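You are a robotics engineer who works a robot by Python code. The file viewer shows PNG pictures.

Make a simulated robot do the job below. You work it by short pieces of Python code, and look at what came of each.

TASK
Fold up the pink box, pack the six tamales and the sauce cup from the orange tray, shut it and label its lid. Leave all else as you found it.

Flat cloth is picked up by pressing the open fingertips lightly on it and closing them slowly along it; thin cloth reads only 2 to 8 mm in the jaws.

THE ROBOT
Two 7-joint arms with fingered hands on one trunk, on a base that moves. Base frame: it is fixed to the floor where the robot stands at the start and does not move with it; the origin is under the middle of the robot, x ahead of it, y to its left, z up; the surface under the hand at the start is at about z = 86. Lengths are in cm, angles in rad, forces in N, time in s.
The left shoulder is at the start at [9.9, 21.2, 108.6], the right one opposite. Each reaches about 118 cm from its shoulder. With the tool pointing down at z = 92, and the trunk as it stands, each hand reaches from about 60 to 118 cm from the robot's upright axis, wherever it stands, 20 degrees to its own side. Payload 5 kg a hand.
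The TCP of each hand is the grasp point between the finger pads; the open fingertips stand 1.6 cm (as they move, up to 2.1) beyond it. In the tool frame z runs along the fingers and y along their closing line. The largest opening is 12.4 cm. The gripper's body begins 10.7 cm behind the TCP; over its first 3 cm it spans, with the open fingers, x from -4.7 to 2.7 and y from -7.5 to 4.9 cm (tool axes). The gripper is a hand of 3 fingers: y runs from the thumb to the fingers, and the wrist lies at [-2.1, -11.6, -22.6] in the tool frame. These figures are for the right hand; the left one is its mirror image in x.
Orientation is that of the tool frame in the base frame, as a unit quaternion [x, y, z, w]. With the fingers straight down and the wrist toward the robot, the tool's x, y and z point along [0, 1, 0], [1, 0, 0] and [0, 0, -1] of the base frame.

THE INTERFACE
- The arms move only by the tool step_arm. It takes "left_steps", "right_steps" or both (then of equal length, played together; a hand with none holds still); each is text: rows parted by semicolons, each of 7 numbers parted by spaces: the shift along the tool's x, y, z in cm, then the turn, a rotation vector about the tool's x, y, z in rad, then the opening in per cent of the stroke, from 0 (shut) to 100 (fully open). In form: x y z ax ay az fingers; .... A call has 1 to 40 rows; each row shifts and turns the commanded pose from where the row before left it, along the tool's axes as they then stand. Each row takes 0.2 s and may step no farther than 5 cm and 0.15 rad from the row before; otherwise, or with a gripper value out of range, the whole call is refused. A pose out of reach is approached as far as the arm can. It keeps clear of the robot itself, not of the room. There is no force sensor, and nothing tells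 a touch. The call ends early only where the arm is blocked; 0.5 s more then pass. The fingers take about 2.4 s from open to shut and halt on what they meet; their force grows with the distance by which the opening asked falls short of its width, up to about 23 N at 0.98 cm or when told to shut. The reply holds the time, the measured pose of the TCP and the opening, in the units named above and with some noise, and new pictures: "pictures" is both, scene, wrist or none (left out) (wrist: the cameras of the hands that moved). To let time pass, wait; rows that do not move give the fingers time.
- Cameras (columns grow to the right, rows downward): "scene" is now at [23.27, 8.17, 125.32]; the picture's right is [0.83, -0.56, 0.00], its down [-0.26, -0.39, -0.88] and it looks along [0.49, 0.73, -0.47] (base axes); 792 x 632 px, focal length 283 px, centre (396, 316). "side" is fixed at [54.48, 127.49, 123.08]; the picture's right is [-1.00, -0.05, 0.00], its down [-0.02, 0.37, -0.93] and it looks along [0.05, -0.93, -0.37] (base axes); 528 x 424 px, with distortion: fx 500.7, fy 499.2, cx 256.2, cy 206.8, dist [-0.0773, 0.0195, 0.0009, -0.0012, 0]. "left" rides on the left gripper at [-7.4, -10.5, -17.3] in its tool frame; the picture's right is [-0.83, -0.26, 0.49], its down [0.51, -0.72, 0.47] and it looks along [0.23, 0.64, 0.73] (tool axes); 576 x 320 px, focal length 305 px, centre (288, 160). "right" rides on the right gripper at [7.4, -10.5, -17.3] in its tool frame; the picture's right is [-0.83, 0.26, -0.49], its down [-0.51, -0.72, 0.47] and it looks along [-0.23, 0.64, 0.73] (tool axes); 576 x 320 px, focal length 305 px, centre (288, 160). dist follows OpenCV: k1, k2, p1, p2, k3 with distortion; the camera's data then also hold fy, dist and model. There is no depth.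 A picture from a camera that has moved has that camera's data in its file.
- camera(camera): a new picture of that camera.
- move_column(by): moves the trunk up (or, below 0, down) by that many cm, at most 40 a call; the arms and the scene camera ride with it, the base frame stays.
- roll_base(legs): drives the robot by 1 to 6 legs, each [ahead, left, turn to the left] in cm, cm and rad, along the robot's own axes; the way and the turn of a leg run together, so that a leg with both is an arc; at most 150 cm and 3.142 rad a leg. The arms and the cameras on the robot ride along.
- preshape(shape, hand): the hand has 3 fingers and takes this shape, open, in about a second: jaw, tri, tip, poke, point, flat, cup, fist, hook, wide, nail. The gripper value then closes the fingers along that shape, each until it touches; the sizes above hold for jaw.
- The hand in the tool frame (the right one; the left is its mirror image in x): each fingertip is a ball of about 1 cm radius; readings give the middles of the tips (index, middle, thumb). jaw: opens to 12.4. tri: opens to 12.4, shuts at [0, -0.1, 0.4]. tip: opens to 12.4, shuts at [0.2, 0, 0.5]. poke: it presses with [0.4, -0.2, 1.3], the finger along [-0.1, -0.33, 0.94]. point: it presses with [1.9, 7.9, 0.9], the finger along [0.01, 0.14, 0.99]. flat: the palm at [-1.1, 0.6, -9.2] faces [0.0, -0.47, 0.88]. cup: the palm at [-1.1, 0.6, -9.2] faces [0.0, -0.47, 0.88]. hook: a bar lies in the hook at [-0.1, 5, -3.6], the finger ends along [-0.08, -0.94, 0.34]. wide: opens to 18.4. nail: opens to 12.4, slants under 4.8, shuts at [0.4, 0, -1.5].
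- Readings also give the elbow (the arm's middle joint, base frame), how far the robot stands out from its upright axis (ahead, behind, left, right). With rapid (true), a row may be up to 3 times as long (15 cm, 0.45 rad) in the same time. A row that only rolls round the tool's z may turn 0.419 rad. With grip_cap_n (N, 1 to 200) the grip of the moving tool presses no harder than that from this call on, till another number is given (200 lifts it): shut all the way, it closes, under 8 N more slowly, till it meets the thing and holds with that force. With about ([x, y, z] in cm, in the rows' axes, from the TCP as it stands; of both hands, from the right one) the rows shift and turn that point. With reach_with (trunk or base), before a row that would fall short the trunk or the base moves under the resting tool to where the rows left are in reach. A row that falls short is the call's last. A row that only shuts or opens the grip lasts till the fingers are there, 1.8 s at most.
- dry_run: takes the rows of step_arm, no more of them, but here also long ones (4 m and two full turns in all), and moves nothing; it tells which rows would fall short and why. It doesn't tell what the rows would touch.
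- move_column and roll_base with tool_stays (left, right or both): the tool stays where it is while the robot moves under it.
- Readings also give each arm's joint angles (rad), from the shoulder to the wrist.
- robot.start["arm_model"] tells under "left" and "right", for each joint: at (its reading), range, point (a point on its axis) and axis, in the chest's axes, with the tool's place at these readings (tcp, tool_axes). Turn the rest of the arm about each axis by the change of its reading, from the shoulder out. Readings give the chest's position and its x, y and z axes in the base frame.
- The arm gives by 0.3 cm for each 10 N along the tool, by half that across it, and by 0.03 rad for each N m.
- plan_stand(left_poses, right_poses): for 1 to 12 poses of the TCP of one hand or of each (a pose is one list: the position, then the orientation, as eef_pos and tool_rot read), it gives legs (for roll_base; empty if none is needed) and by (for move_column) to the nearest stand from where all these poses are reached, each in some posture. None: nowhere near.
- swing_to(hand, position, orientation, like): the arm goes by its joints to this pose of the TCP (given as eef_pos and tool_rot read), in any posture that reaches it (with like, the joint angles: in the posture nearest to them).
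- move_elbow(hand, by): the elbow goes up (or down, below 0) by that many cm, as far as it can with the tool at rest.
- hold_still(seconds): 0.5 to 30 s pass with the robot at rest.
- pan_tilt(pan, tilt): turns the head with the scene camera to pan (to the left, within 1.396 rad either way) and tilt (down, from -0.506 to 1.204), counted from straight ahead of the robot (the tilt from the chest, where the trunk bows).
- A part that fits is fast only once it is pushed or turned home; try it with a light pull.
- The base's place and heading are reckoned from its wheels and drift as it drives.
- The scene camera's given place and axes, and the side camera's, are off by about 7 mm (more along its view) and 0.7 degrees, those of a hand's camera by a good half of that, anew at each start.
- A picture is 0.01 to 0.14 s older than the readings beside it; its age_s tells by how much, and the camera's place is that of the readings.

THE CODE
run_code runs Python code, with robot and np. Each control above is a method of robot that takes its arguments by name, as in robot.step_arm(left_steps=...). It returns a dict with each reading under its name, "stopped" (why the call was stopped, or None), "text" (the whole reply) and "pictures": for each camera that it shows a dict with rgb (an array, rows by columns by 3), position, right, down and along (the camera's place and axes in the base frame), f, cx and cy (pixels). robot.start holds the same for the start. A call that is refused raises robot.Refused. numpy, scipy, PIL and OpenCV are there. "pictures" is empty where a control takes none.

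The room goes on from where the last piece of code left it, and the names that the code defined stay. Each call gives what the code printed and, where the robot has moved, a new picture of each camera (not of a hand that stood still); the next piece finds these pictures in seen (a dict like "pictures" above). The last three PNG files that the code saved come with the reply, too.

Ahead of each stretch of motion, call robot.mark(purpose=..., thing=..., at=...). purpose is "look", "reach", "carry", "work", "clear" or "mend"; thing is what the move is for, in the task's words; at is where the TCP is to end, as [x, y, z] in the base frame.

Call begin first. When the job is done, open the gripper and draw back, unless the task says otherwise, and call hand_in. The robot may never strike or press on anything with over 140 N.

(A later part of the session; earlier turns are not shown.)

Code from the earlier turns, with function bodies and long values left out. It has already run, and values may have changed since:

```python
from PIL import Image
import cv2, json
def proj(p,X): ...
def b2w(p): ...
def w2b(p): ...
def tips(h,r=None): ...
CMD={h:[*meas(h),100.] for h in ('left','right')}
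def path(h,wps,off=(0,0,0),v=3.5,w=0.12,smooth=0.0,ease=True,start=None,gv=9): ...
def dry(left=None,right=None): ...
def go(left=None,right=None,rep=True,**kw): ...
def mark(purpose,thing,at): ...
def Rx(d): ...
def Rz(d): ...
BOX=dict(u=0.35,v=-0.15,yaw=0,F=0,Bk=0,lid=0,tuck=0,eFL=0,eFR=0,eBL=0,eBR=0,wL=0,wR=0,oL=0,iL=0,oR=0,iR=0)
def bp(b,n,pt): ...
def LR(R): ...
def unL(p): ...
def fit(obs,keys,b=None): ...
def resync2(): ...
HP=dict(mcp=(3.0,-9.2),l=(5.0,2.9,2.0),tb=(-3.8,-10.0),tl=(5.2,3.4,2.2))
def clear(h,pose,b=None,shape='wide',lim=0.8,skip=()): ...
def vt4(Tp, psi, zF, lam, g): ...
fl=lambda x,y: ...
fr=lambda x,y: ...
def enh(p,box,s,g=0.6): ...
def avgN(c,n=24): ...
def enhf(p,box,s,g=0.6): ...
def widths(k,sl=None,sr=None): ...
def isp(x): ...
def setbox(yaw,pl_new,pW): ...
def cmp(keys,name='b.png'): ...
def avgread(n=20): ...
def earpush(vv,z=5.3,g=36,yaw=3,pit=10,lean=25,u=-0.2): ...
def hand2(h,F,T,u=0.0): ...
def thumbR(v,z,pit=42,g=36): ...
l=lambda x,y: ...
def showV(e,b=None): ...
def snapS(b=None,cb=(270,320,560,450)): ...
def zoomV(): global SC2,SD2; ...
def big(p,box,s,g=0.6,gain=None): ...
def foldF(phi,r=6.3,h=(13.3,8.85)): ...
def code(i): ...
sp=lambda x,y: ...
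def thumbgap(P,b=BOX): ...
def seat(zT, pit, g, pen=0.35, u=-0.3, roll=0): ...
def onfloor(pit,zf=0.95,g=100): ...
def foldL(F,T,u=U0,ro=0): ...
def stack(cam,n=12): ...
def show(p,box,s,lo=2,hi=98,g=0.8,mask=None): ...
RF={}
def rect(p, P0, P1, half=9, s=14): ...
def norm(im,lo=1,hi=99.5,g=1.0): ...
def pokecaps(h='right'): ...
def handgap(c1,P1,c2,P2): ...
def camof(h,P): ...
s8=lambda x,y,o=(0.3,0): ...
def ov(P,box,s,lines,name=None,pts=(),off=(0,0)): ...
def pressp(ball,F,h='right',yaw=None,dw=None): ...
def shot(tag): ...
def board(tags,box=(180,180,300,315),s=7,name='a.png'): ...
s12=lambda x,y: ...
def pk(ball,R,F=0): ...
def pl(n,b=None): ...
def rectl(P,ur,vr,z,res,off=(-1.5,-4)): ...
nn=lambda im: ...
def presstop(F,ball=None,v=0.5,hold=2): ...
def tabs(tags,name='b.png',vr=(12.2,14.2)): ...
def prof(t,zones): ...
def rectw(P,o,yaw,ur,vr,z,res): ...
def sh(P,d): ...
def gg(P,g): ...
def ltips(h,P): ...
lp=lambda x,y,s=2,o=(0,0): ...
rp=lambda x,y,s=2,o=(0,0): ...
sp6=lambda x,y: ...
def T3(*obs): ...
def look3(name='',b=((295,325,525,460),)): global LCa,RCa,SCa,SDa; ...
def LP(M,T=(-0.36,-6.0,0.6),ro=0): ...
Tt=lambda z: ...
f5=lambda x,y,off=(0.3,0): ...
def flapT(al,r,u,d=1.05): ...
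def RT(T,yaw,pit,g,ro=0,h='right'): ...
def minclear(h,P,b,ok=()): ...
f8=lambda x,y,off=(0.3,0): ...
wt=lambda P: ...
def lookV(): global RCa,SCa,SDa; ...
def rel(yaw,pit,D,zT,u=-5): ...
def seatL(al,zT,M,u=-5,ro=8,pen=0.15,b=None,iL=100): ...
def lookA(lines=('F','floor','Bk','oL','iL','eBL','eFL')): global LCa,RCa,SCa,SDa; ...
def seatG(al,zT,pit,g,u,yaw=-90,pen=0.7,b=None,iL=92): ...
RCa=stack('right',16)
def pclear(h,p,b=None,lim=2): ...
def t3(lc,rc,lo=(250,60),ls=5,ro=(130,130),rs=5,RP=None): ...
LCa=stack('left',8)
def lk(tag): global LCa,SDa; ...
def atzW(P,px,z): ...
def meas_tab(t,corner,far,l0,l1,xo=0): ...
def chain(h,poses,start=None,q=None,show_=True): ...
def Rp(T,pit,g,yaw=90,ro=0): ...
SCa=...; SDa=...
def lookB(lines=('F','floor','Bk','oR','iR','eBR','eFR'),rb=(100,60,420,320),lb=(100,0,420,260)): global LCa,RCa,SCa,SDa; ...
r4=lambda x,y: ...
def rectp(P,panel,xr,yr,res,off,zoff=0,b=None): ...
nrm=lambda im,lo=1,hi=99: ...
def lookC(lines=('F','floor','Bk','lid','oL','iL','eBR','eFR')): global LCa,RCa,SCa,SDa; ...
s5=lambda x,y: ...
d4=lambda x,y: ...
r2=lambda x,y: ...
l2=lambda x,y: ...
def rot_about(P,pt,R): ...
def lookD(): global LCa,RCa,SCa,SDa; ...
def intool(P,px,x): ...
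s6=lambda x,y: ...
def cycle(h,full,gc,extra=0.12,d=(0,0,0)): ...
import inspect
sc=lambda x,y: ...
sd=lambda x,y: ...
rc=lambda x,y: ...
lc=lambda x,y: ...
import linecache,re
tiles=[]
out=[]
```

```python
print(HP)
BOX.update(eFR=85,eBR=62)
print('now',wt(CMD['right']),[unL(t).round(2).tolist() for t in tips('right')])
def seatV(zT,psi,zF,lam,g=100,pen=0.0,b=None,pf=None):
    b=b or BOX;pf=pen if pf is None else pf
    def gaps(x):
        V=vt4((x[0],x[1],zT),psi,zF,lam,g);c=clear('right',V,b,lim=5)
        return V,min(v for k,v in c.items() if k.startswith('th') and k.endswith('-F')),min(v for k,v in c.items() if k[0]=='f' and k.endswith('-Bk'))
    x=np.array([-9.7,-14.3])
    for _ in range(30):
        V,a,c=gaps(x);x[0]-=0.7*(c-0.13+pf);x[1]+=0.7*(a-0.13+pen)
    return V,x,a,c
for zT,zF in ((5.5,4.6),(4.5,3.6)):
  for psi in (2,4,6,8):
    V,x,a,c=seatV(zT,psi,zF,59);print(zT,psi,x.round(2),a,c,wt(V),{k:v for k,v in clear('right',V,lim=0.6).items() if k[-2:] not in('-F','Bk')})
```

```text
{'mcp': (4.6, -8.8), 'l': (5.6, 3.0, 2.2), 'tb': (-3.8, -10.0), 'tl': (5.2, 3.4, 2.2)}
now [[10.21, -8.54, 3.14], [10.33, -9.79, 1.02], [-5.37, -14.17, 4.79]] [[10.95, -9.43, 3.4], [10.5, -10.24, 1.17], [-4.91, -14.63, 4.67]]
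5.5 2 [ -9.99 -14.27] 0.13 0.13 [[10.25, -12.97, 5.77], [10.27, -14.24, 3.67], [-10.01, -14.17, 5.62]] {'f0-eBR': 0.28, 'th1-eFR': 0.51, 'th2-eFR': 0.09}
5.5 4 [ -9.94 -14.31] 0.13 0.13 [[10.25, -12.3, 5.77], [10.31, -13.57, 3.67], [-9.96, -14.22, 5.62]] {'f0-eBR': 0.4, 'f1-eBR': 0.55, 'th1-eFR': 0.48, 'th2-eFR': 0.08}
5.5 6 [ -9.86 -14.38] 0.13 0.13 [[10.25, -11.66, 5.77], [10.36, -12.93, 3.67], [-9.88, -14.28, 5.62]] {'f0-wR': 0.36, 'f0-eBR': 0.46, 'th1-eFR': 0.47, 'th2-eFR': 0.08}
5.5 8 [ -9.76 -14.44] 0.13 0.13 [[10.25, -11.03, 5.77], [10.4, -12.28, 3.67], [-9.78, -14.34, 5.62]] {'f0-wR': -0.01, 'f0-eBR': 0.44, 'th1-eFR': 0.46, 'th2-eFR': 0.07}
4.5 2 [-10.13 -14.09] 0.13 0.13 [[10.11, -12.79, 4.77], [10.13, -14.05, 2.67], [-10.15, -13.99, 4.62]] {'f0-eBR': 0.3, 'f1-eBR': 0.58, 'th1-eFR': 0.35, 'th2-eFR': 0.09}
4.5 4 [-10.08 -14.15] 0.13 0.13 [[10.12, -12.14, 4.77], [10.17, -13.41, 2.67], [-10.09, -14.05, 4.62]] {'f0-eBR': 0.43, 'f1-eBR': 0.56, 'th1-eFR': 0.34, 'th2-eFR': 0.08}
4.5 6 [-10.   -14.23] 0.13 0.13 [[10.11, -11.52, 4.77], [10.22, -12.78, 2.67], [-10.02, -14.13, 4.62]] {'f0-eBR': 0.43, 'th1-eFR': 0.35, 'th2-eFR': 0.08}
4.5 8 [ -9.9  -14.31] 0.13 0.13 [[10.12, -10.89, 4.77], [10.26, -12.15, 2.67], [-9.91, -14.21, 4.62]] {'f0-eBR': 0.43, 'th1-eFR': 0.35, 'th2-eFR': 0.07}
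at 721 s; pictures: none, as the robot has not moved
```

```python
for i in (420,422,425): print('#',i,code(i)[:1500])
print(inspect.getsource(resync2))
print('L cmd',ltips('left',CMD['left']),CMD['left'][2])
```

```text
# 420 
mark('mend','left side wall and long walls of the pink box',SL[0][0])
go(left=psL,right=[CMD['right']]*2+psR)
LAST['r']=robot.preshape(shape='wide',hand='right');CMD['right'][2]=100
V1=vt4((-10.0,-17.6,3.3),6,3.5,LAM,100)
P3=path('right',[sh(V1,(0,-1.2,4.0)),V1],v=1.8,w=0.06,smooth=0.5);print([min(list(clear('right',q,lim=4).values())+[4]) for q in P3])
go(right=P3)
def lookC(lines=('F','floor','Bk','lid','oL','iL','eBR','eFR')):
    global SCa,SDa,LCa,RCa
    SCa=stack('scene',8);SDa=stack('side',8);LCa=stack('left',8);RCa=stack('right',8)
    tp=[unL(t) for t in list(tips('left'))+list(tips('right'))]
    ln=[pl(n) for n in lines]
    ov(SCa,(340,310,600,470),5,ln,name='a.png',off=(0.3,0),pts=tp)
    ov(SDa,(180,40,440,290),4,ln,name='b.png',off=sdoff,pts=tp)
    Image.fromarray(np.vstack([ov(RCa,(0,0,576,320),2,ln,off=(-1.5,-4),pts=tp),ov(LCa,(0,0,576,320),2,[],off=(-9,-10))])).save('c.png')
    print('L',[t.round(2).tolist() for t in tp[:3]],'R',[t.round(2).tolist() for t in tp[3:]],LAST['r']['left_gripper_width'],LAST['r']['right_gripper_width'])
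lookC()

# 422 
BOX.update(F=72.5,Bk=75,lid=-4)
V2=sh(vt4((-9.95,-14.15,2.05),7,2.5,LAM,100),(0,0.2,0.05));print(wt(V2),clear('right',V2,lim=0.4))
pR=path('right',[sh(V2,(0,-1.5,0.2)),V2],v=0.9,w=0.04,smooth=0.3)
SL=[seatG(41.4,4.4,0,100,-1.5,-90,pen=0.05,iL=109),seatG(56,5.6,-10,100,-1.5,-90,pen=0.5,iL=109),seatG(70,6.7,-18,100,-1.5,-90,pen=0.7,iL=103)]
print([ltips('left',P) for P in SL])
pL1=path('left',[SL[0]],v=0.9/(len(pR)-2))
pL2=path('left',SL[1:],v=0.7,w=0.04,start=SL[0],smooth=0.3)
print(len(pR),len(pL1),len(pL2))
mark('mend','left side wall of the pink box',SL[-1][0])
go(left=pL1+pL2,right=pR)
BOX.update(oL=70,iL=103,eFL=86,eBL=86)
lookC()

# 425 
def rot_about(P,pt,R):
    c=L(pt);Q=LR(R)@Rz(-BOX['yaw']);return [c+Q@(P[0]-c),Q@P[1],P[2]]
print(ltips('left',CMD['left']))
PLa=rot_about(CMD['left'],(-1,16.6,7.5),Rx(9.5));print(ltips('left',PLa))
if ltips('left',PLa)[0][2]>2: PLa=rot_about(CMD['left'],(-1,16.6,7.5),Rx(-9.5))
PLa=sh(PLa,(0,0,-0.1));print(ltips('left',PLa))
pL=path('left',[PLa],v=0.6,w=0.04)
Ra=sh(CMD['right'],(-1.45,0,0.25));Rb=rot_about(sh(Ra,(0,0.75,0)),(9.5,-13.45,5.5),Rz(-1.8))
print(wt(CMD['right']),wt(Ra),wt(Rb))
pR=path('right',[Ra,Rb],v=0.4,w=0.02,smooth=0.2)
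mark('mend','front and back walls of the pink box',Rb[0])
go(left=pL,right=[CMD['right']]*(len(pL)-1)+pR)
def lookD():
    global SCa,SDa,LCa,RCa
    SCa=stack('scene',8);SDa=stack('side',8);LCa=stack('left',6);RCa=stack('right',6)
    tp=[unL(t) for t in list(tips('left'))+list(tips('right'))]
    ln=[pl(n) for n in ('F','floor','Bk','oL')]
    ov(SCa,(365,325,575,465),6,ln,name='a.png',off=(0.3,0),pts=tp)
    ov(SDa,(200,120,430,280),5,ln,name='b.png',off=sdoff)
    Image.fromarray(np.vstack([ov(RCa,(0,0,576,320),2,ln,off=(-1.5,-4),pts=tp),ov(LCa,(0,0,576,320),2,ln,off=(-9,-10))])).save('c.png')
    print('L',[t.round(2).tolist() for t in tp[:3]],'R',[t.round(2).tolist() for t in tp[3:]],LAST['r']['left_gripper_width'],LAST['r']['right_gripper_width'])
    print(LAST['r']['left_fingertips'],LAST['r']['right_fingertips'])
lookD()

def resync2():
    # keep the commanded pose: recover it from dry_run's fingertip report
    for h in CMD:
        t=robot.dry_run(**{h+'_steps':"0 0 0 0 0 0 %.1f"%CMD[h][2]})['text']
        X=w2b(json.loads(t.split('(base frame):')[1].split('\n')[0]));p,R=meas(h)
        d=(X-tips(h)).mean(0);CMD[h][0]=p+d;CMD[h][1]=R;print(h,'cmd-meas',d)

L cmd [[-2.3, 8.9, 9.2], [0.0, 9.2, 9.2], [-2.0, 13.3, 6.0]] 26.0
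at 721 s; pictures: none, as the robot has not moved
```

```python
BOX.update(eFR=100,eBR=62)
S0=gg(CMD['left'],69);print(ltips('left',S0))
U0=-1.7
W1=seatG(80,4.5,24,92,-2.0,-91,pen=0.6,iL=108);W2=seatG(79,4.9,5,100,U0,-90,pen=0.6,iL=108);W3=seatG(78,5.3,-14.5,100,U0,-90,pen=0.6,iL=108)
W4=seatG(78,6.9,-22,100,U0,-90,pen=0.6,iL=108)
for w_ in (W1,W2,W3,W4): print(ltips('left',w_),clear('left',w_,dict(BOX,oL=78),shape='jaw',lim=0.8))
pL=[gg(CMD['left'],g_) for g_ in (69,69)]+path('left',[W1,W2,W3,W4],v=1.7,w=0.11,gv=8,smooth=0.3,start=S0)
print(len(pL))
for q in pL: print(round(q[2]),ltips('left',q)[1:],clear('left',q,dict(BOX,oL=79),shape='jaw',lim=0.2))
dry(left=pL)
```

```text
[[-2.1, 6.8, 10.8], [0.3, 7.1, 10.8], [-2.3, 15.4, 4.5]]
[[-3.0, 2.9, 9.9], [-0.7, 2.9, 9.9], [-2.0, 15.2, 4.5]] {'th0-oL': 0.21, 'th0-sL': -0.06, 'th0-iL': 0.01, 'th1-oL': -0.73, 'th1-sL': -0.66, 'th1-iL': 0.02, 'th2-eFL': 0.63, 'th2-oL': -0.6, 'th2-sL': 0.66}
[[-2.5, 2.4, 6.1], [-0.1, 2.4, 6.1], [-1.7, 16.8, 4.9]] {'th0-oL': 0.59, 'th0-sL': -0.0, 'th0-iL': 0.01, 'th1-oL': -0.58, 'th1-sL': -0.56, 'th1-iL': -0.08, 'th2-oL': 0.15, 'th2-sL': 0.59}
[[-2.5, 4.2, 1.6], [-0.1, 4.2, 1.6], [-1.7, 18.1, 5.3]] {'f0-floor': 0.31, 'f0-table': 0.6, 'f1-floor': 0.31, 'f1-table': 0.6, 'th0-oL': 0.28, 'th0-sL': -0.41, 'th0-iL': -0.43, 'th1-oL': -0.42, 'th1-sL': -0.44, 'th1-iL': -0.26, 'th2-oL': 0.74}
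[[-2.5, 4.1, 1.4], [-0.1, 4.1, 1.4], [-1.7, 17.4, 6.9]] {'f0-floor': 0.12, 'f0-table': 0.41, 'f1-floor': 0.12, 'f1-table': 0.41, 'th0-iL': 0.8, 'th1-oL': -0.39, 'th1-sL': -0.44, 'th1-iL': -0.36, 'th2-oL': -0.19, 'th2-sL': -0.23, 'th2-iL': 0.32}
15
69 [[0.3, 7.1, 10.8], [-2.3, 15.4, 4.5]] {'th2-oL': -0.35}
69 [[0.3, 7.1, 10.8], [-2.3, 15.4, 4.5]] {'th2-oL': -0.35}
72 [[0.2, 6.7, 10.7], [-2.3, 15.4, 4.4]] {'th2-oL': -0.36}
77 [[0.0, 5.7, 10.5], [-2.3, 15.3, 4.4]] {'th2-oL': -0.39}
84 [[-0.3, 4.4, 10.3], [-2.2, 15.3, 4.4]] {'th1-oL': -0.07, 'th2-oL': -0.44}
91 [[-0.6, 3.1, 9.9], [-2.0, 15.3, 4.5]] {'th0-sL': 0.09, 'th1-oL': -0.46, 'th1-sL': -0.4, 'th2-oL': -0.44}
94 [[-0.5, 2.7, 8.9], [-1.9, 15.7, 4.6]] {'th0-sL': 0.09, 'th0-iL': 0.15, 'th1-oL': -0.5, 'th1-sL': -0.46, 'th2-oL': -0.05}
97 [[-0.4, 2.5, 7.7], [-1.8, 16.2, 4.7]] {'th0-sL': 0.09, 'th0-iL': 0.14, 'th1-oL': -0.44, 'th1-sL': -0.43, 'th2-oL': 0.14}
99 [[-0.2, 2.4, 6.5], [-1.7, 16.6, 4.8]] {'th0-sL': 0.06, 'th0-iL': 0.09, 'th1-oL': -0.42, 'th1-sL': -0.42, 'th1-iL': 0.13}
100 [[-0.2, 2.7, 5.2], [-1.7, 17.1, 5.0]] {'th0-sL': 0.02, 'th0-iL': 0.04, 'th1-oL': -0.34, 'th1-sL': -0.36, 'th1-iL': 0.11}
100 [[-0.1, 3.2, 3.9], [-1.7, 17.5, 5.1]] {'th0-sL': -0.07, 'th0-iL': -0.06, 'th1-oL': -0.26, 'th1-sL': -0.28, 'th1-iL': 0.09}
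100 [[-0.1, 3.7, 2.6], [-1.7, 17.9, 5.2]] {'th0-sL': -0.24, 'th0-iL': -0.23, 'th1-oL': -0.26, 'th1-sL': -0.28, 'th1-iL': -0.01}
100 [[-0.1, 4.1, 1.6], [-1.7, 18.0, 5.7]] {'th0-sL': -0.16, 'th0-iL': -0.19, 'th1-oL': -0.33, 'th1-sL': -0.37, 'th1-iL': -0.18}
100 [[-0.1, 4.1, 1.5], [-1.7, 17.6, 6.5]] {'f0-floor': 0.17, 'f1-floor': 0.17, 'th1-oL': -0.33, 'th1-sL': -0.39, 'th1-iL': -0.27, 'th2-oL': 0.04, 'th2-sL': 0.07}
100 [[-0.1, 4.1, 1.4], [-1.7, 17.4, 6.9]] {'f0-floor': 0.12, 'f1-floor': 0.12, 'th1-oL': -0.29, 'th1-sL': -0.35, 'th1-iL': -0.26, 'th2-oL': -0.09, 'th2-sL': -0.11}
left 15 every row is in reach
left fingertips at the last pose, as now bent (base frame): [[44.2, 51.1, 89.2], [46.5, 51.3, 89.2], [43.6, 58.5, 92.2]]
at 721 s; pictures: scene, side
```

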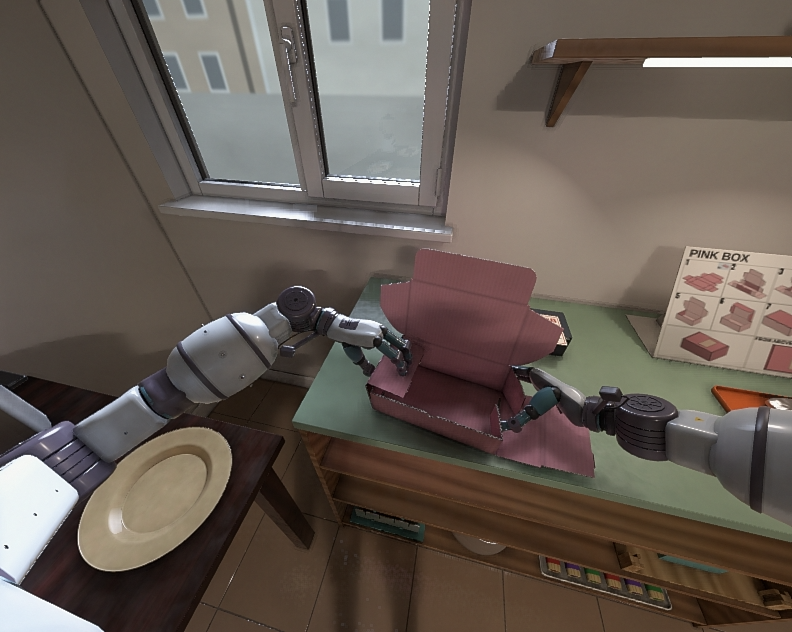

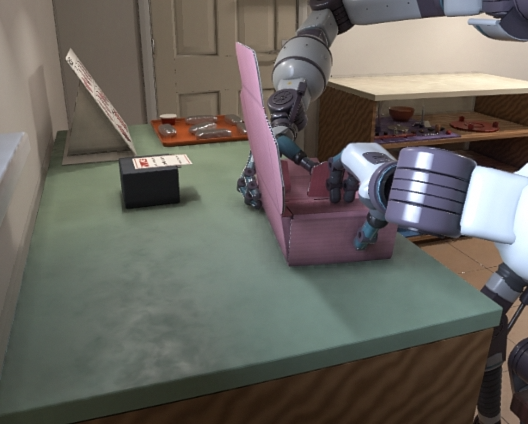

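```python
W5=rot_about(W4,(U0,15.6,8.3),Rx(4.2))
if ltips('left',W5)[0][2]>1.4: W5=rot_about(W4,(U0,15.6,8.3),Rx(-4.2))
print(ltips('left',W5))
W3=seatG(78,5.7,-13,100,U0,-90,pen=0.6,iL=108)
pL=[gg(CMD['left'],69)]+path('left',[W1,W2,W3,W4,W5],v=1.6,w=0.1,gv=8,smooth=0.3,start=S0)
mark('mend','floor of the pink box',W5[0])
go(left=pL)
BOX.update(oL=78)
lookD()
```

```text
[[-2.5, 4.7, 0.6], [-0.1, 4.7, 0.6], [-1.7, 17.5, 7.0]]
left tcp [-2.79  6.44  4.81] err [-0.04 -0.5   0.61] rot err [-1.53  0.03 -0.02] w 11.19 elbow [-24.  44.  22.] q [ 1.37  0.7  -1.09  1.93  1.29 -1.6  -0.62]
   tips [[-4.58, 0.41, 1.42], [-2.13, -0.05, 1.48], [-1.95, 12.69, 7.47]]
L [[-2.55, 4.12, 1.42], [-0.06, 4.02, 1.48], [-1.74, 16.65, 7.47]] R [[10.54, -8.9, 3.14], [10.59, -10.11, 1.13], [-5.16, -14.44, 5.17]] 11.19 14.82
[[-0.9, 7.07, 0.48], [1.59, 7.14, 0.39], [-0.07, -6.84, 0.21]] [[0.83, 8.34, -0.25], [-1.52, 8.3, -0.26], [0.31, -8.43, -0.47]]
at 730 s; pictures: scene, left, side, a.png, b.png, c.png
```

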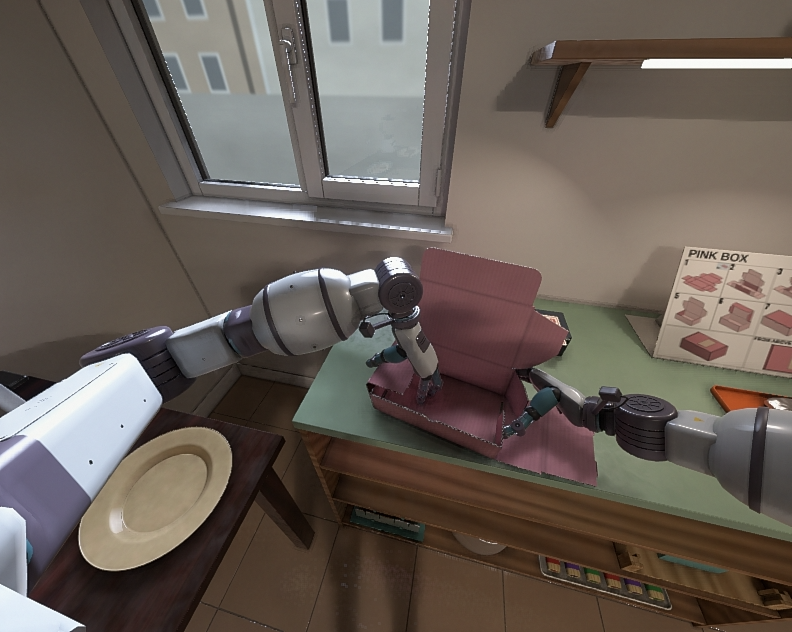

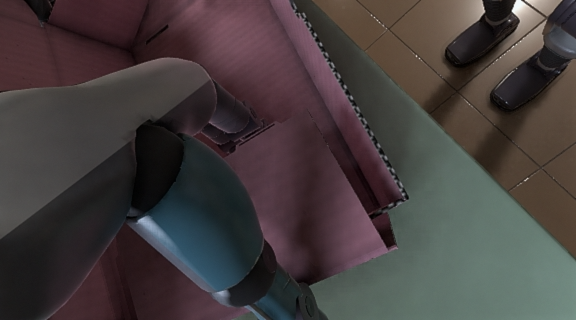

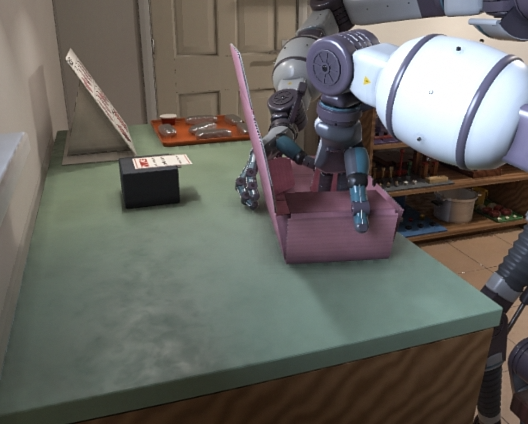

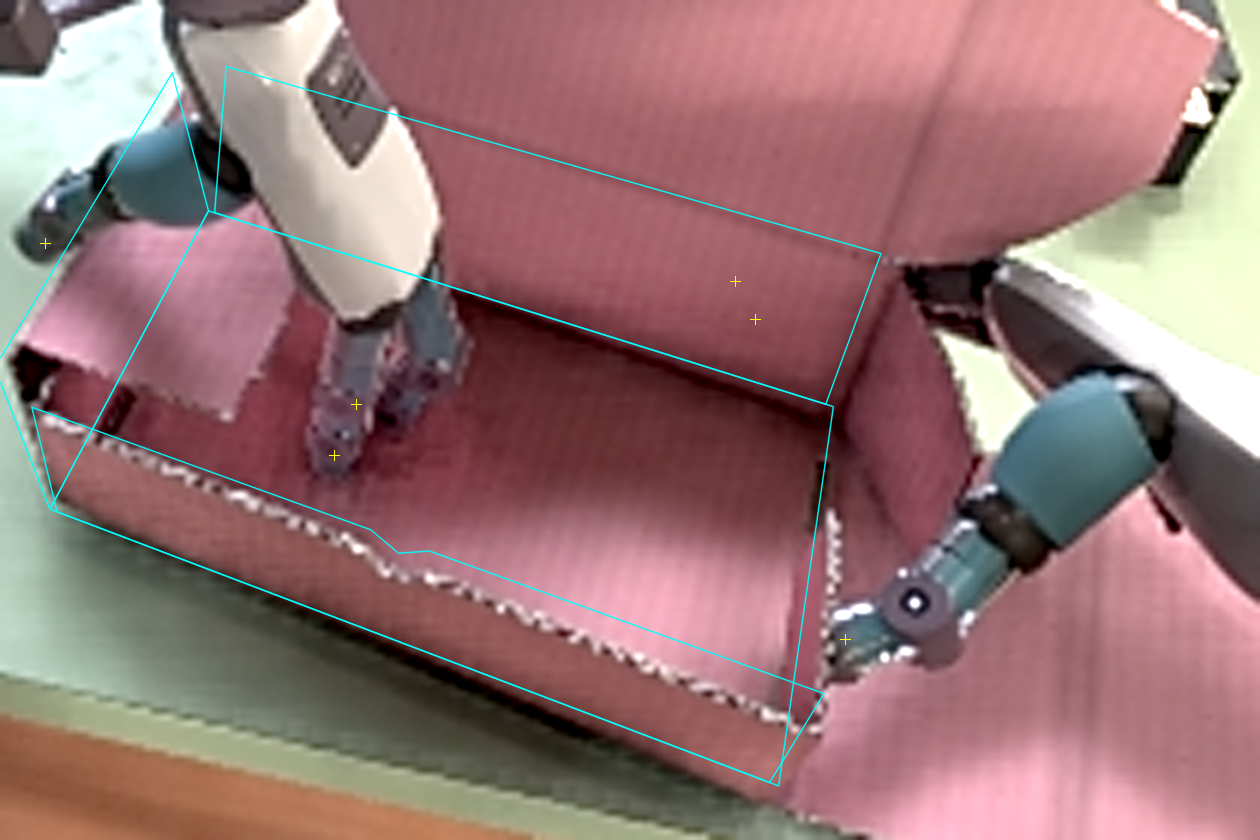

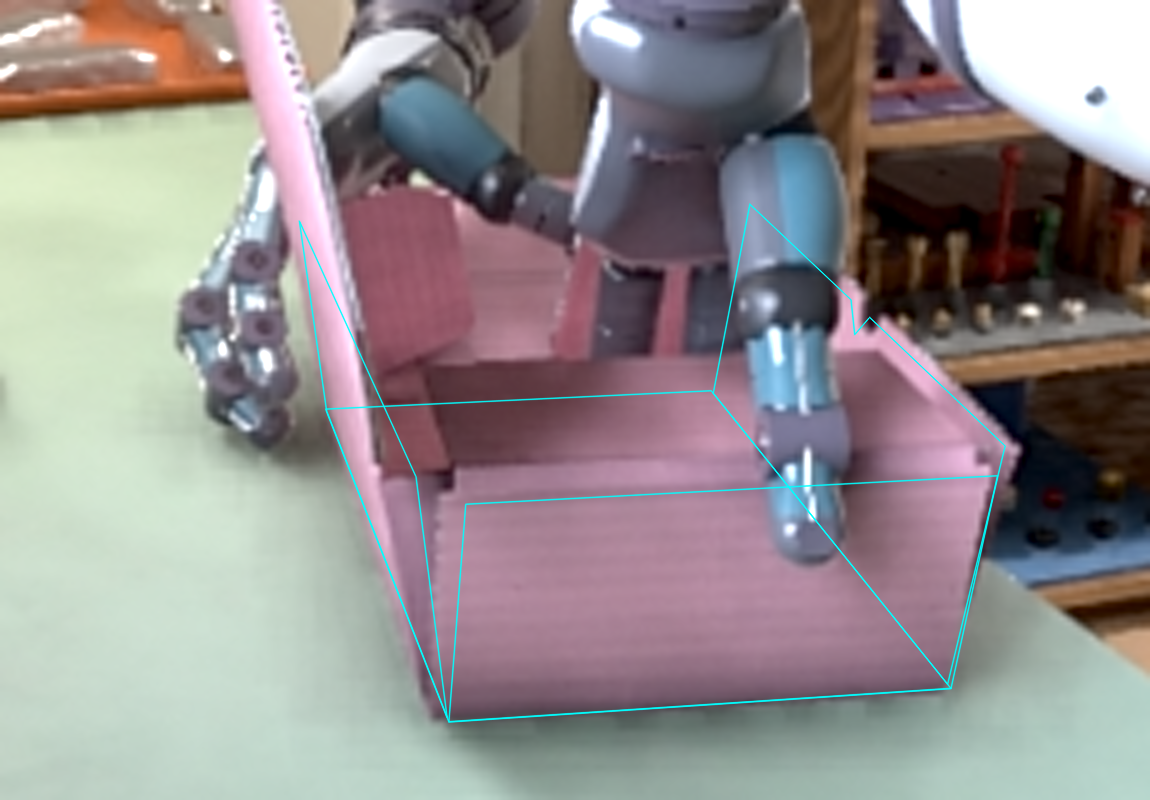

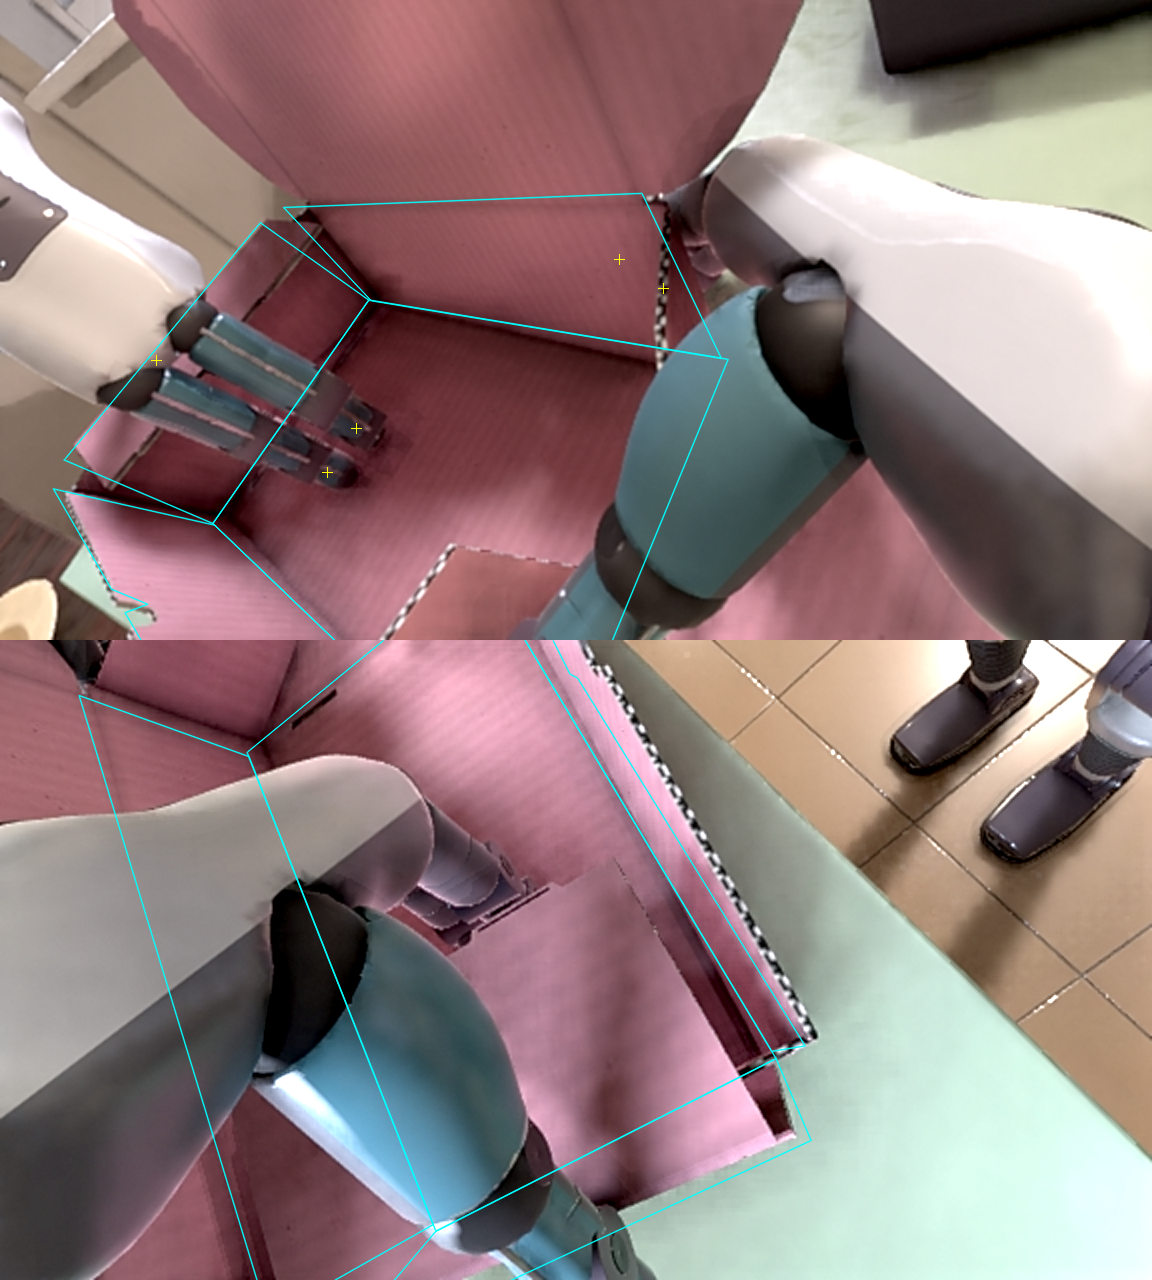

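```python
obs=[(SCa,('floor',(-8.2,13.75)),sc(57,508)),(SCa,('floor',(-8.2,-13.6)),sc(795,800)),(SCa,('F',(-8.3,-13.45)),sc(822,732)),(SCa,('F',(-8.3,13.45)),sc(35,415)),(SCa,('Bk',(8.3,-13.45)),sc(897,262)),(SCa,('floor',(8.1,-13.45)),sc(838,425)),
(RCa,('Bk',(8.3,-13.45)),rc(668,200)),(RCa,('Bk',(8.3,13.45)),rc(308,207)),(RCa,('F',(-8.3,13.45)),rc(68,492)),
(LCa,('F',(-8.3,13.45)),lc(815,1035)),(LCa,('oL',(-8.2,8.3)),lc(797,1135)),(LCa,('Bk',(8.3,-13.45)),lc(85,688)),(LCa,('floor',(8.1,-13.45)),lc(268,740)),
(SDa,('floor',(8.2,13.75)),sd(435,718)),(SDa,('floor',(-8.2,13.75)),sd(950,687)),(SDa,('oL',(8.2,8.3)),sd(440,495)),(SDa,('Bk',(8.3,13.45)),sd(382,478)),(SDa,('F',(-8.3,13.45)),sd(1020,450))]
r=fit(obs,['u','v','yaw','F','Bk','oL']);BOX.update(r);BOX.update(iL=100,eFR=88,eBR=62)
for p_,m,px in obs: print(m,(proj(p_,b2w(bp(BOX,*m)))-px).round(1),end='; ')
tp=[unL(t) for t in list(tips('left'))+list(tips('right'))];print([t.round(2).tolist() for t in tp])
print(clear('right',CMD['right'],lim=1.2))
ln=[pl(n) for n in ('F','floor','Bk','oL','iL','eFR','eBR')]
ov(SCa,(365,325,575,465),6,ln,name='a.png',off=(0.3,0),pts=tp)
Image.fromarray(np.vstack([ov(RCa,(0,0,576,320),2,ln,off=(-1.5,-4),pts=tp),ov(LCa,(0,0,576,320),2,ln,off=(-9,-10))])).save('c.png')
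```

```text
{'u': -3.1, 'v': -4.4, 'yaw': -10.6, 'F': 80.2, 'Bk': 76.0, 'oL': 78.8} res 8.6
('floor', (-8.2, 13.75)) [-0.5 -0.2]; ('floor', (-8.2, -13.6)) [-3.7  1.8]; ('F', (-8.3, -13.45)) [-0.4  0.2]; ('F', (-8.3, 13.45)) [-0.8 -0.3]; ('Bk', (8.3, -13.45)) [0.8 0.2]; ('floor', (8.1, -13.45)) [0.5 0.8]; ('Bk', (8.3, -13.45)) [-1.6 -1.6]; ('Bk', (8.3, 13.45)) [-3.3 -5.3]; ('F', (-8.3, 13.45)) [-8.6  0.8]; ('F', (-8.3, 13.45)) [-1.7  1.8]; ('oL', (-8.2, 8.3)) [ 0.3 -0.2]; ('Bk', (8.3, -13.45)) [-2.9 -2.5]; ('floor', (8.1, -13.45)) [-5.4 -2.2]; ('floor', (8.2, 13.75)) [ 1.  -1.5]; ('floor', (-8.2, 13.75)) [-1.  -0.1]; ('oL', (8.2, 8.3)) [ 2.7 -0.6]; ('Bk', (8.3, 13.45)) [-0.8 -1.1]; ('F', (-8.3, 13.45)) [-1.9 -0.8]; [[-2.33, 4.46, 1.42], [0.16, 4.46, 1.48], [-2.0, 17.01, 7.47], [11.26, -8.04, 3.14], [11.35, -9.25, 1.13], [-4.22, -14.18, 5.17]]
{'f0-Bk': 0.62, 'f0-eBR': 0.6, 'f0-wR': 0.35, 'f1-table': 0.02, 'th0-eBR': 0.5, 'th1-eFR': 0.17, 'th2-eFR': -0.83, 'palm-wR': 0.53}
at 730 s; pictures: a.png, c.png
```

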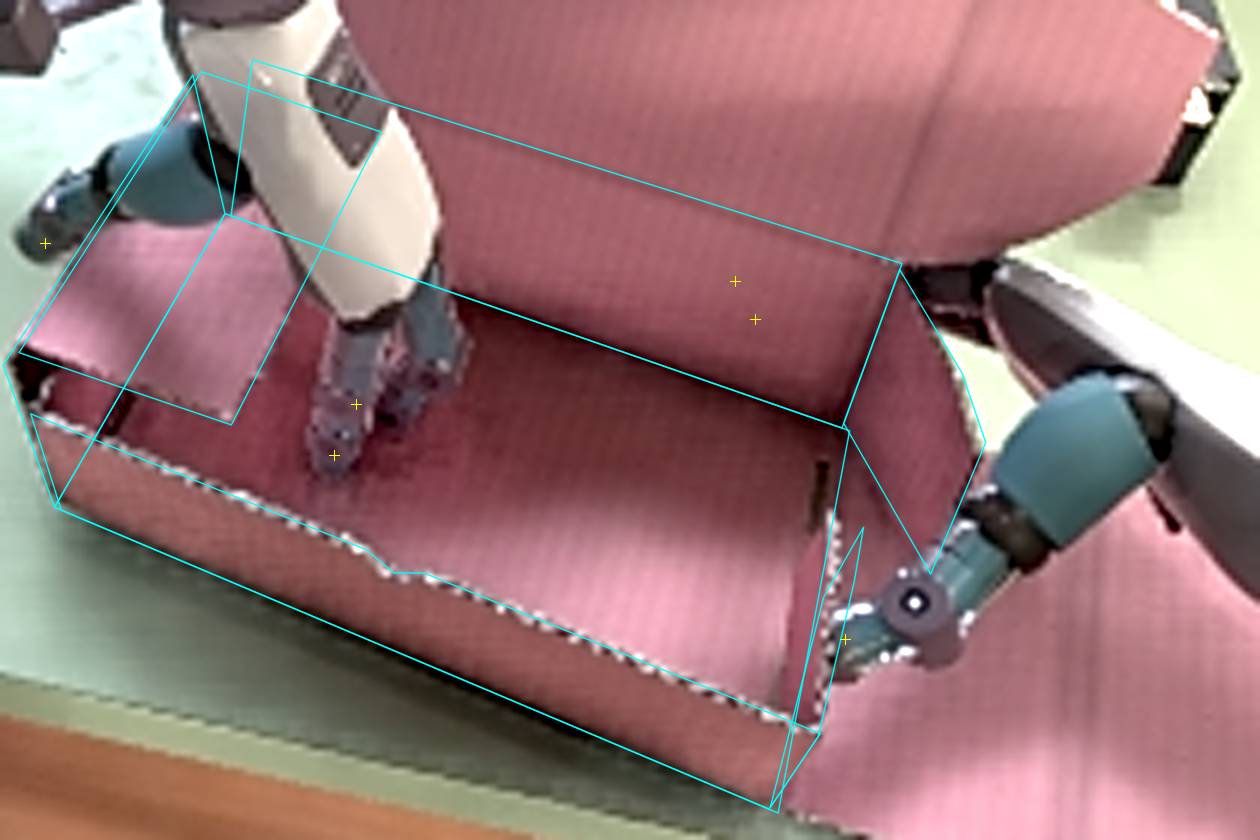

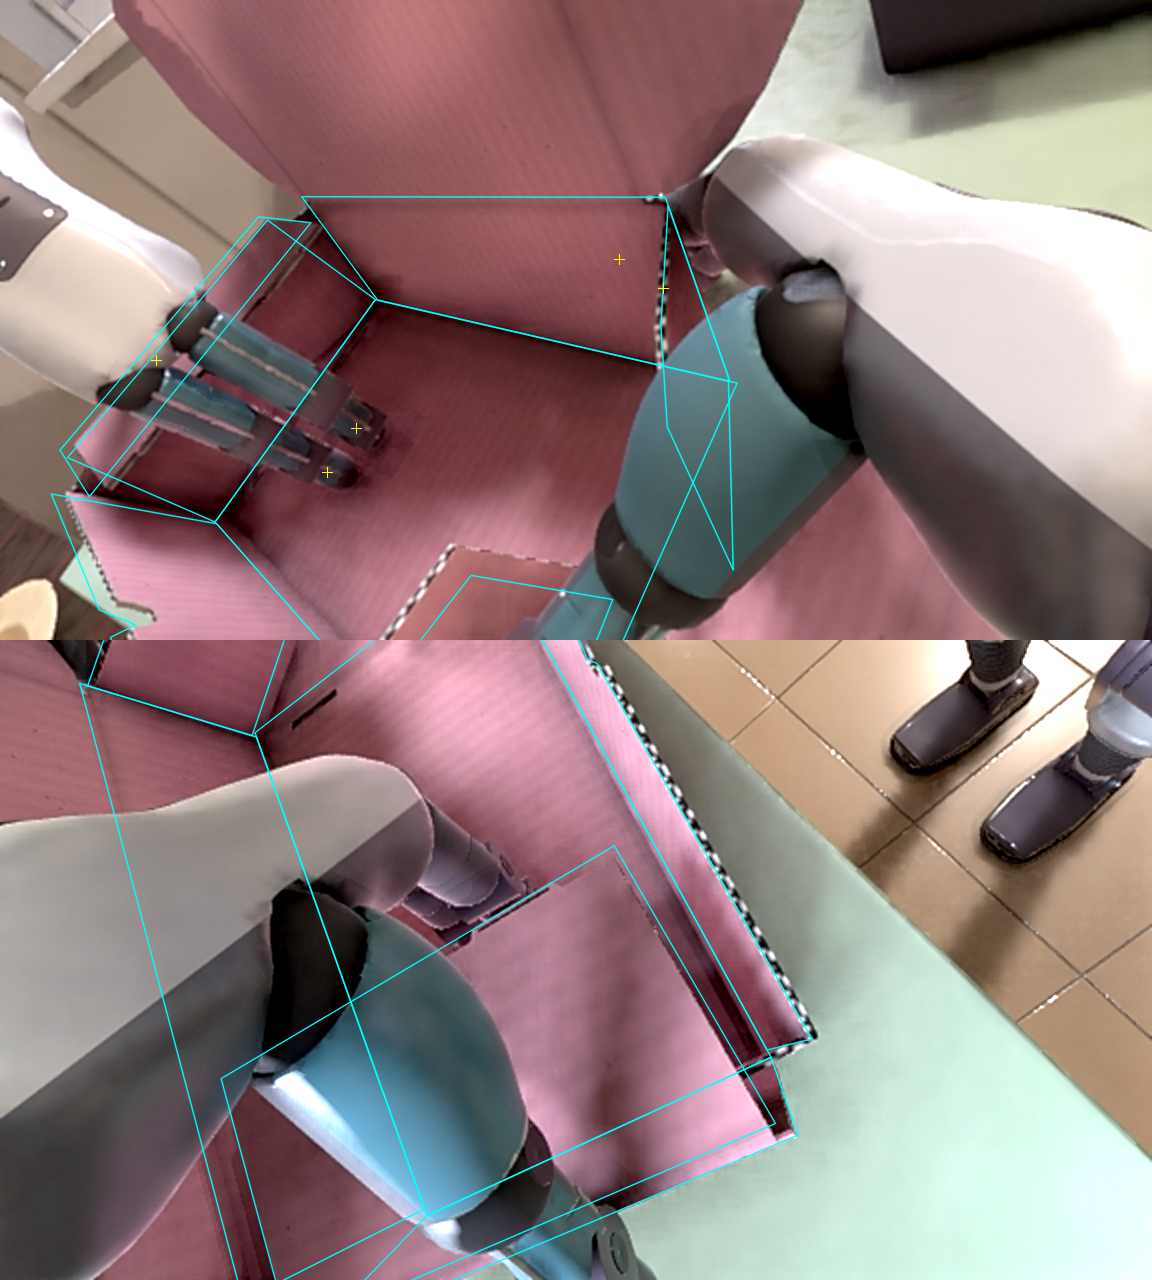

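```python
BOX.update(eFR=92,F=79.5)
PSI=5.5
Vs,x,a,c=seatV(5.4,PSI,4.6,59,b=dict(BOX,Bk=89.5,eFR=85),pf=0.35);print('seat',x,wt(Vs))
Va=vt4((-10.0,-15.6,5.3),PSI+4.2,4.5,59,100)
for nm,V in (('Va',Va),): print(nm,wt(V),clear('right',V,dict(BOX,eFR=80),lim=0.8))
Vb=rot_about(sh(Vs,(0,0,0)),(9.5,-12,5),Rz(3.5));print('Vb',wt(Vb),clear('right',Vb,dict(BOX,Bk=89.5,eFR=80),lim=0.8))
print('Vs',clear('right',Vs,dict(BOX,Bk=89.5,eFR=80),lim=0.8))
pR=path('right',[Va,Vb,Vs],v=0.8,w=0.04,gv=7,smooth=0.3);print(len(pR))
for q in pR: print(round(q[2]),wt(q),clear('right',q,dict(BOX,eFR=85),lim=0.15))
dry(right=pR)
```

```text
seat [-10.96 -13.92] [[9.17, -11.39, 5.77], [9.27, -12.65, 3.67], [-10.98, -13.82, 5.52]]
Va [[9.9, -11.59, 5.67], [10.09, -12.85, 3.57], [-10.02, -15.5, 5.42]] {'f0-wR': 0.08, 'f0-Bk': -0.83, 'f0-lid': 0.52, 'f0-eBR': -0.53, 'f1-Bk': -0.13, 'f1-eBR': 0.07}
Vb [[9.14, -11.41, 5.77], [9.31, -12.66, 3.67], [-10.83, -15.07, 5.52]] {'f0-wR': 0.35, 'f0-Bk': -0.25, 'f0-eBR': 0.33, 'f1-Bk': -0.06, 'f1-eBR': 0.26}
Vs {'f0-wR': 0.28, 'f0-Bk': -0.22, 'f0-eBR': 0.22, 'f1-Bk': -0.1, 'f1-eBR': 0.19, 'th1-F': 0.26, 'th1-eFR': 0.08, 'th2-F': 0.13, 'th2-eFR': 0.07}
11
81 [[10.88, -7.88, 3.25], [11.04, -9.12, 1.14], [-4.75, -14.01, 4.82]] {'f1-table': 0.14, 'th1-eFR': -0.07, 'th2-eFR': -0.96}
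83 [[10.79, -8.24, 3.49], [10.96, -9.48, 1.38], [-5.37, -14.17, 4.89]] {'th1-eFR': 0.11, 'th2-eFR': -0.74}
87 [[10.65, -8.78, 3.85], [10.82, -10.02, 1.73], [-6.26, -14.4, 4.98]] {'th2-eFR': -0.44}
90 [[10.49, -9.34, 4.22], [10.67, -10.58, 2.1], [-7.16, -14.61, 5.05]] {'f0-Bk': 0.1, 'th2-eFR': -0.15}
93 [[10.33, -10.02, 4.66], [10.52, -11.26, 2.54], [-8.05, -14.9, 5.18]] {'f0-wR': 0.13, 'f0-Bk': -0.16}
96 [[10.15, -10.72, 5.11], [10.34, -11.97, 3.0], [-8.96, -15.17, 5.29]] {'f0-wR': 0.09, 'f0-Bk': -0.45, 'f0-eBR': -0.07}
99 [[9.93, -11.44, 5.59], [10.12, -12.69, 3.48], [-9.88, -15.42, 5.4]] {'f0-wR': 0.06, 'f0-Bk': -0.78, 'f0-eBR': -0.49, 'f1-Bk': -0.08}
100 [[9.37, -11.46, 5.74], [9.56, -12.71, 3.63], [-10.58, -15.19, 5.49]] {'f0-wR': 0.04, 'f0-Bk': -1.1, 'f0-eBR': -1.03, 'f1-Bk': -0.67, 'f1-eBR': -0.43}
100 [[9.16, -11.4, 5.77], [9.31, -12.66, 3.67], [-10.89, -14.59, 5.52]] {'f0-Bk': -1.1, 'f0-eBR': -1.1, 'f0-wR': 0.11, 'f1-Bk': -0.92, 'f1-eBR': -0.69}
100 [[9.17, -11.39, 5.77], [9.29, -12.65, 3.67], [-10.95, -14.08, 5.52]] {'f0-Bk': -1.07, 'f0-eBR': -1.1, 'f1-Bk': -0.94, 'f1-eBR': -0.73}
100 [[9.17, -11.39, 5.77], [9.27, -12.65, 3.67], [-10.98, -13.82, 5.52]] {'f0-eBR': -1.1, 'f0-Bk': -1.05, 'f1-Bk': -0.95, 'f1-eBR': -0.75, 'th1-eFR': 0.1, 'th2-F': 0.13, 'th2-eFR': 0.07}
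right 11 every row is in reach
right fingertips at the last pose, as now bent (base frame): [[56.5, 33.4, 91.0], [56.8, 32.3, 89.0], [40.3, 29.1, 91.1]]
at 730 s; pictures: scene, side
```

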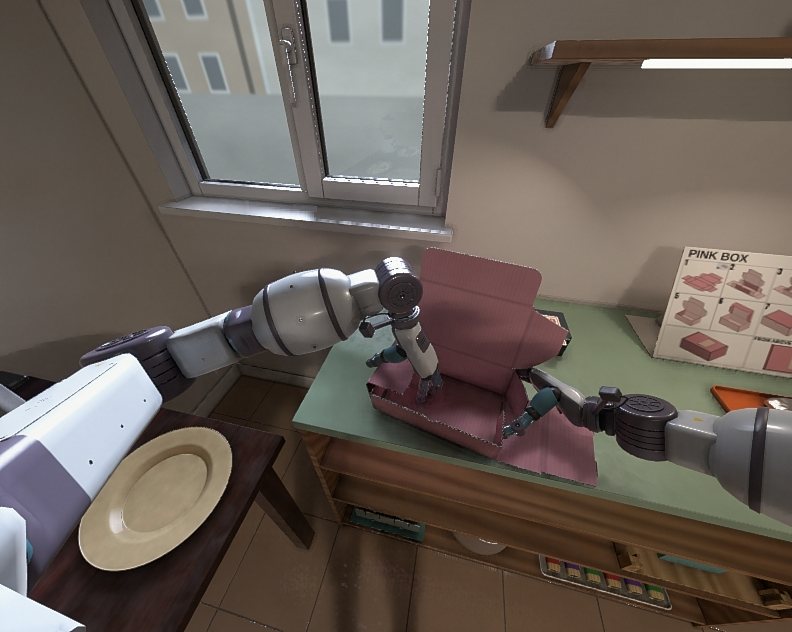

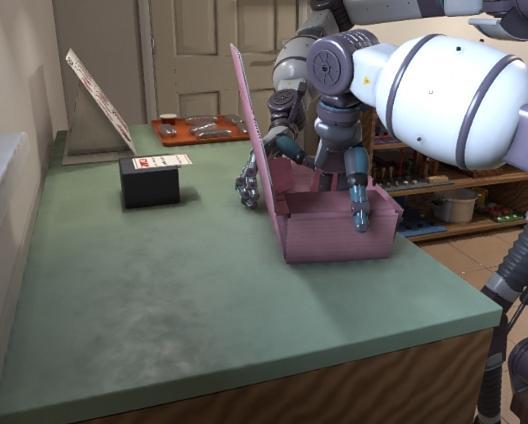

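```python
W6=sh(rot_about(CMD['left'],(U0,15.6,8.3),Rx(2.0)),(0,0,-0.25));print(ltips('left',W6))
pL=path('left',[W6],v=0.4,w=0.02)
pR=path('right',[Va,Vb,Vs],v=0.7,w=0.035,gv=6,smooth=0.3)
mark('mend','front and back walls of the pink box',Vs[0])
go(left=pL,right=pR)
BOX.update(Bk=89,eFR=82)
lookD()
```

```text
[[-2.3, 5.3, -0.0], [0.1, 5.4, -0.0], [-2.0, 17.9, 6.9]]
left tcp [-2.8   6.2   4.87] err [-0.07 -0.89  1.07] rot err [-2.89 -0.03 -0.34] w 11.32 elbow [-24.  44.  22.] q [ 1.38  0.7  -1.1   1.93  1.29 -1.61 -0.62]
   tips [[-4.59, 0.22, 1.4], [-2.24, -0.15, 1.32], [-1.95, 12.42, 7.61]]
right tcp [ -6.12 -15.9    4.46] err [ 0.06 -0.64  0.16] rot err [ 0.32 -0.3  -0.62] w 18.43 elbow [-40. -70.  31.] q [ 1.41  1.21 -1.67  2.21 -0.26 -0.34  2.66]
   tips [[3.98, -18.15, 6.01], [3.67, -19.27, 3.84], [-16.52, -16.55, 5.62]]
L [[-2.31, 4.27, 1.4], [0.07, 4.34, 1.32], [-1.95, 16.74, 7.61]] R [[9.48, -12.22, 6.01], [9.38, -13.38, 3.84], [-10.96, -14.41, 5.62]] 11.32 18.43
[[-0.9, 7.07, 0.48], [1.48, 7.12, 0.57], [-0.07, -6.84, 0.21]] [[0.86, 10.24, -1.96], [-1.59, 10.08, -1.84], [-0.03, -10.31, -1.94]]
at 734 s; pictures: scene, right, left, side, a.png, b.png, c.png
```

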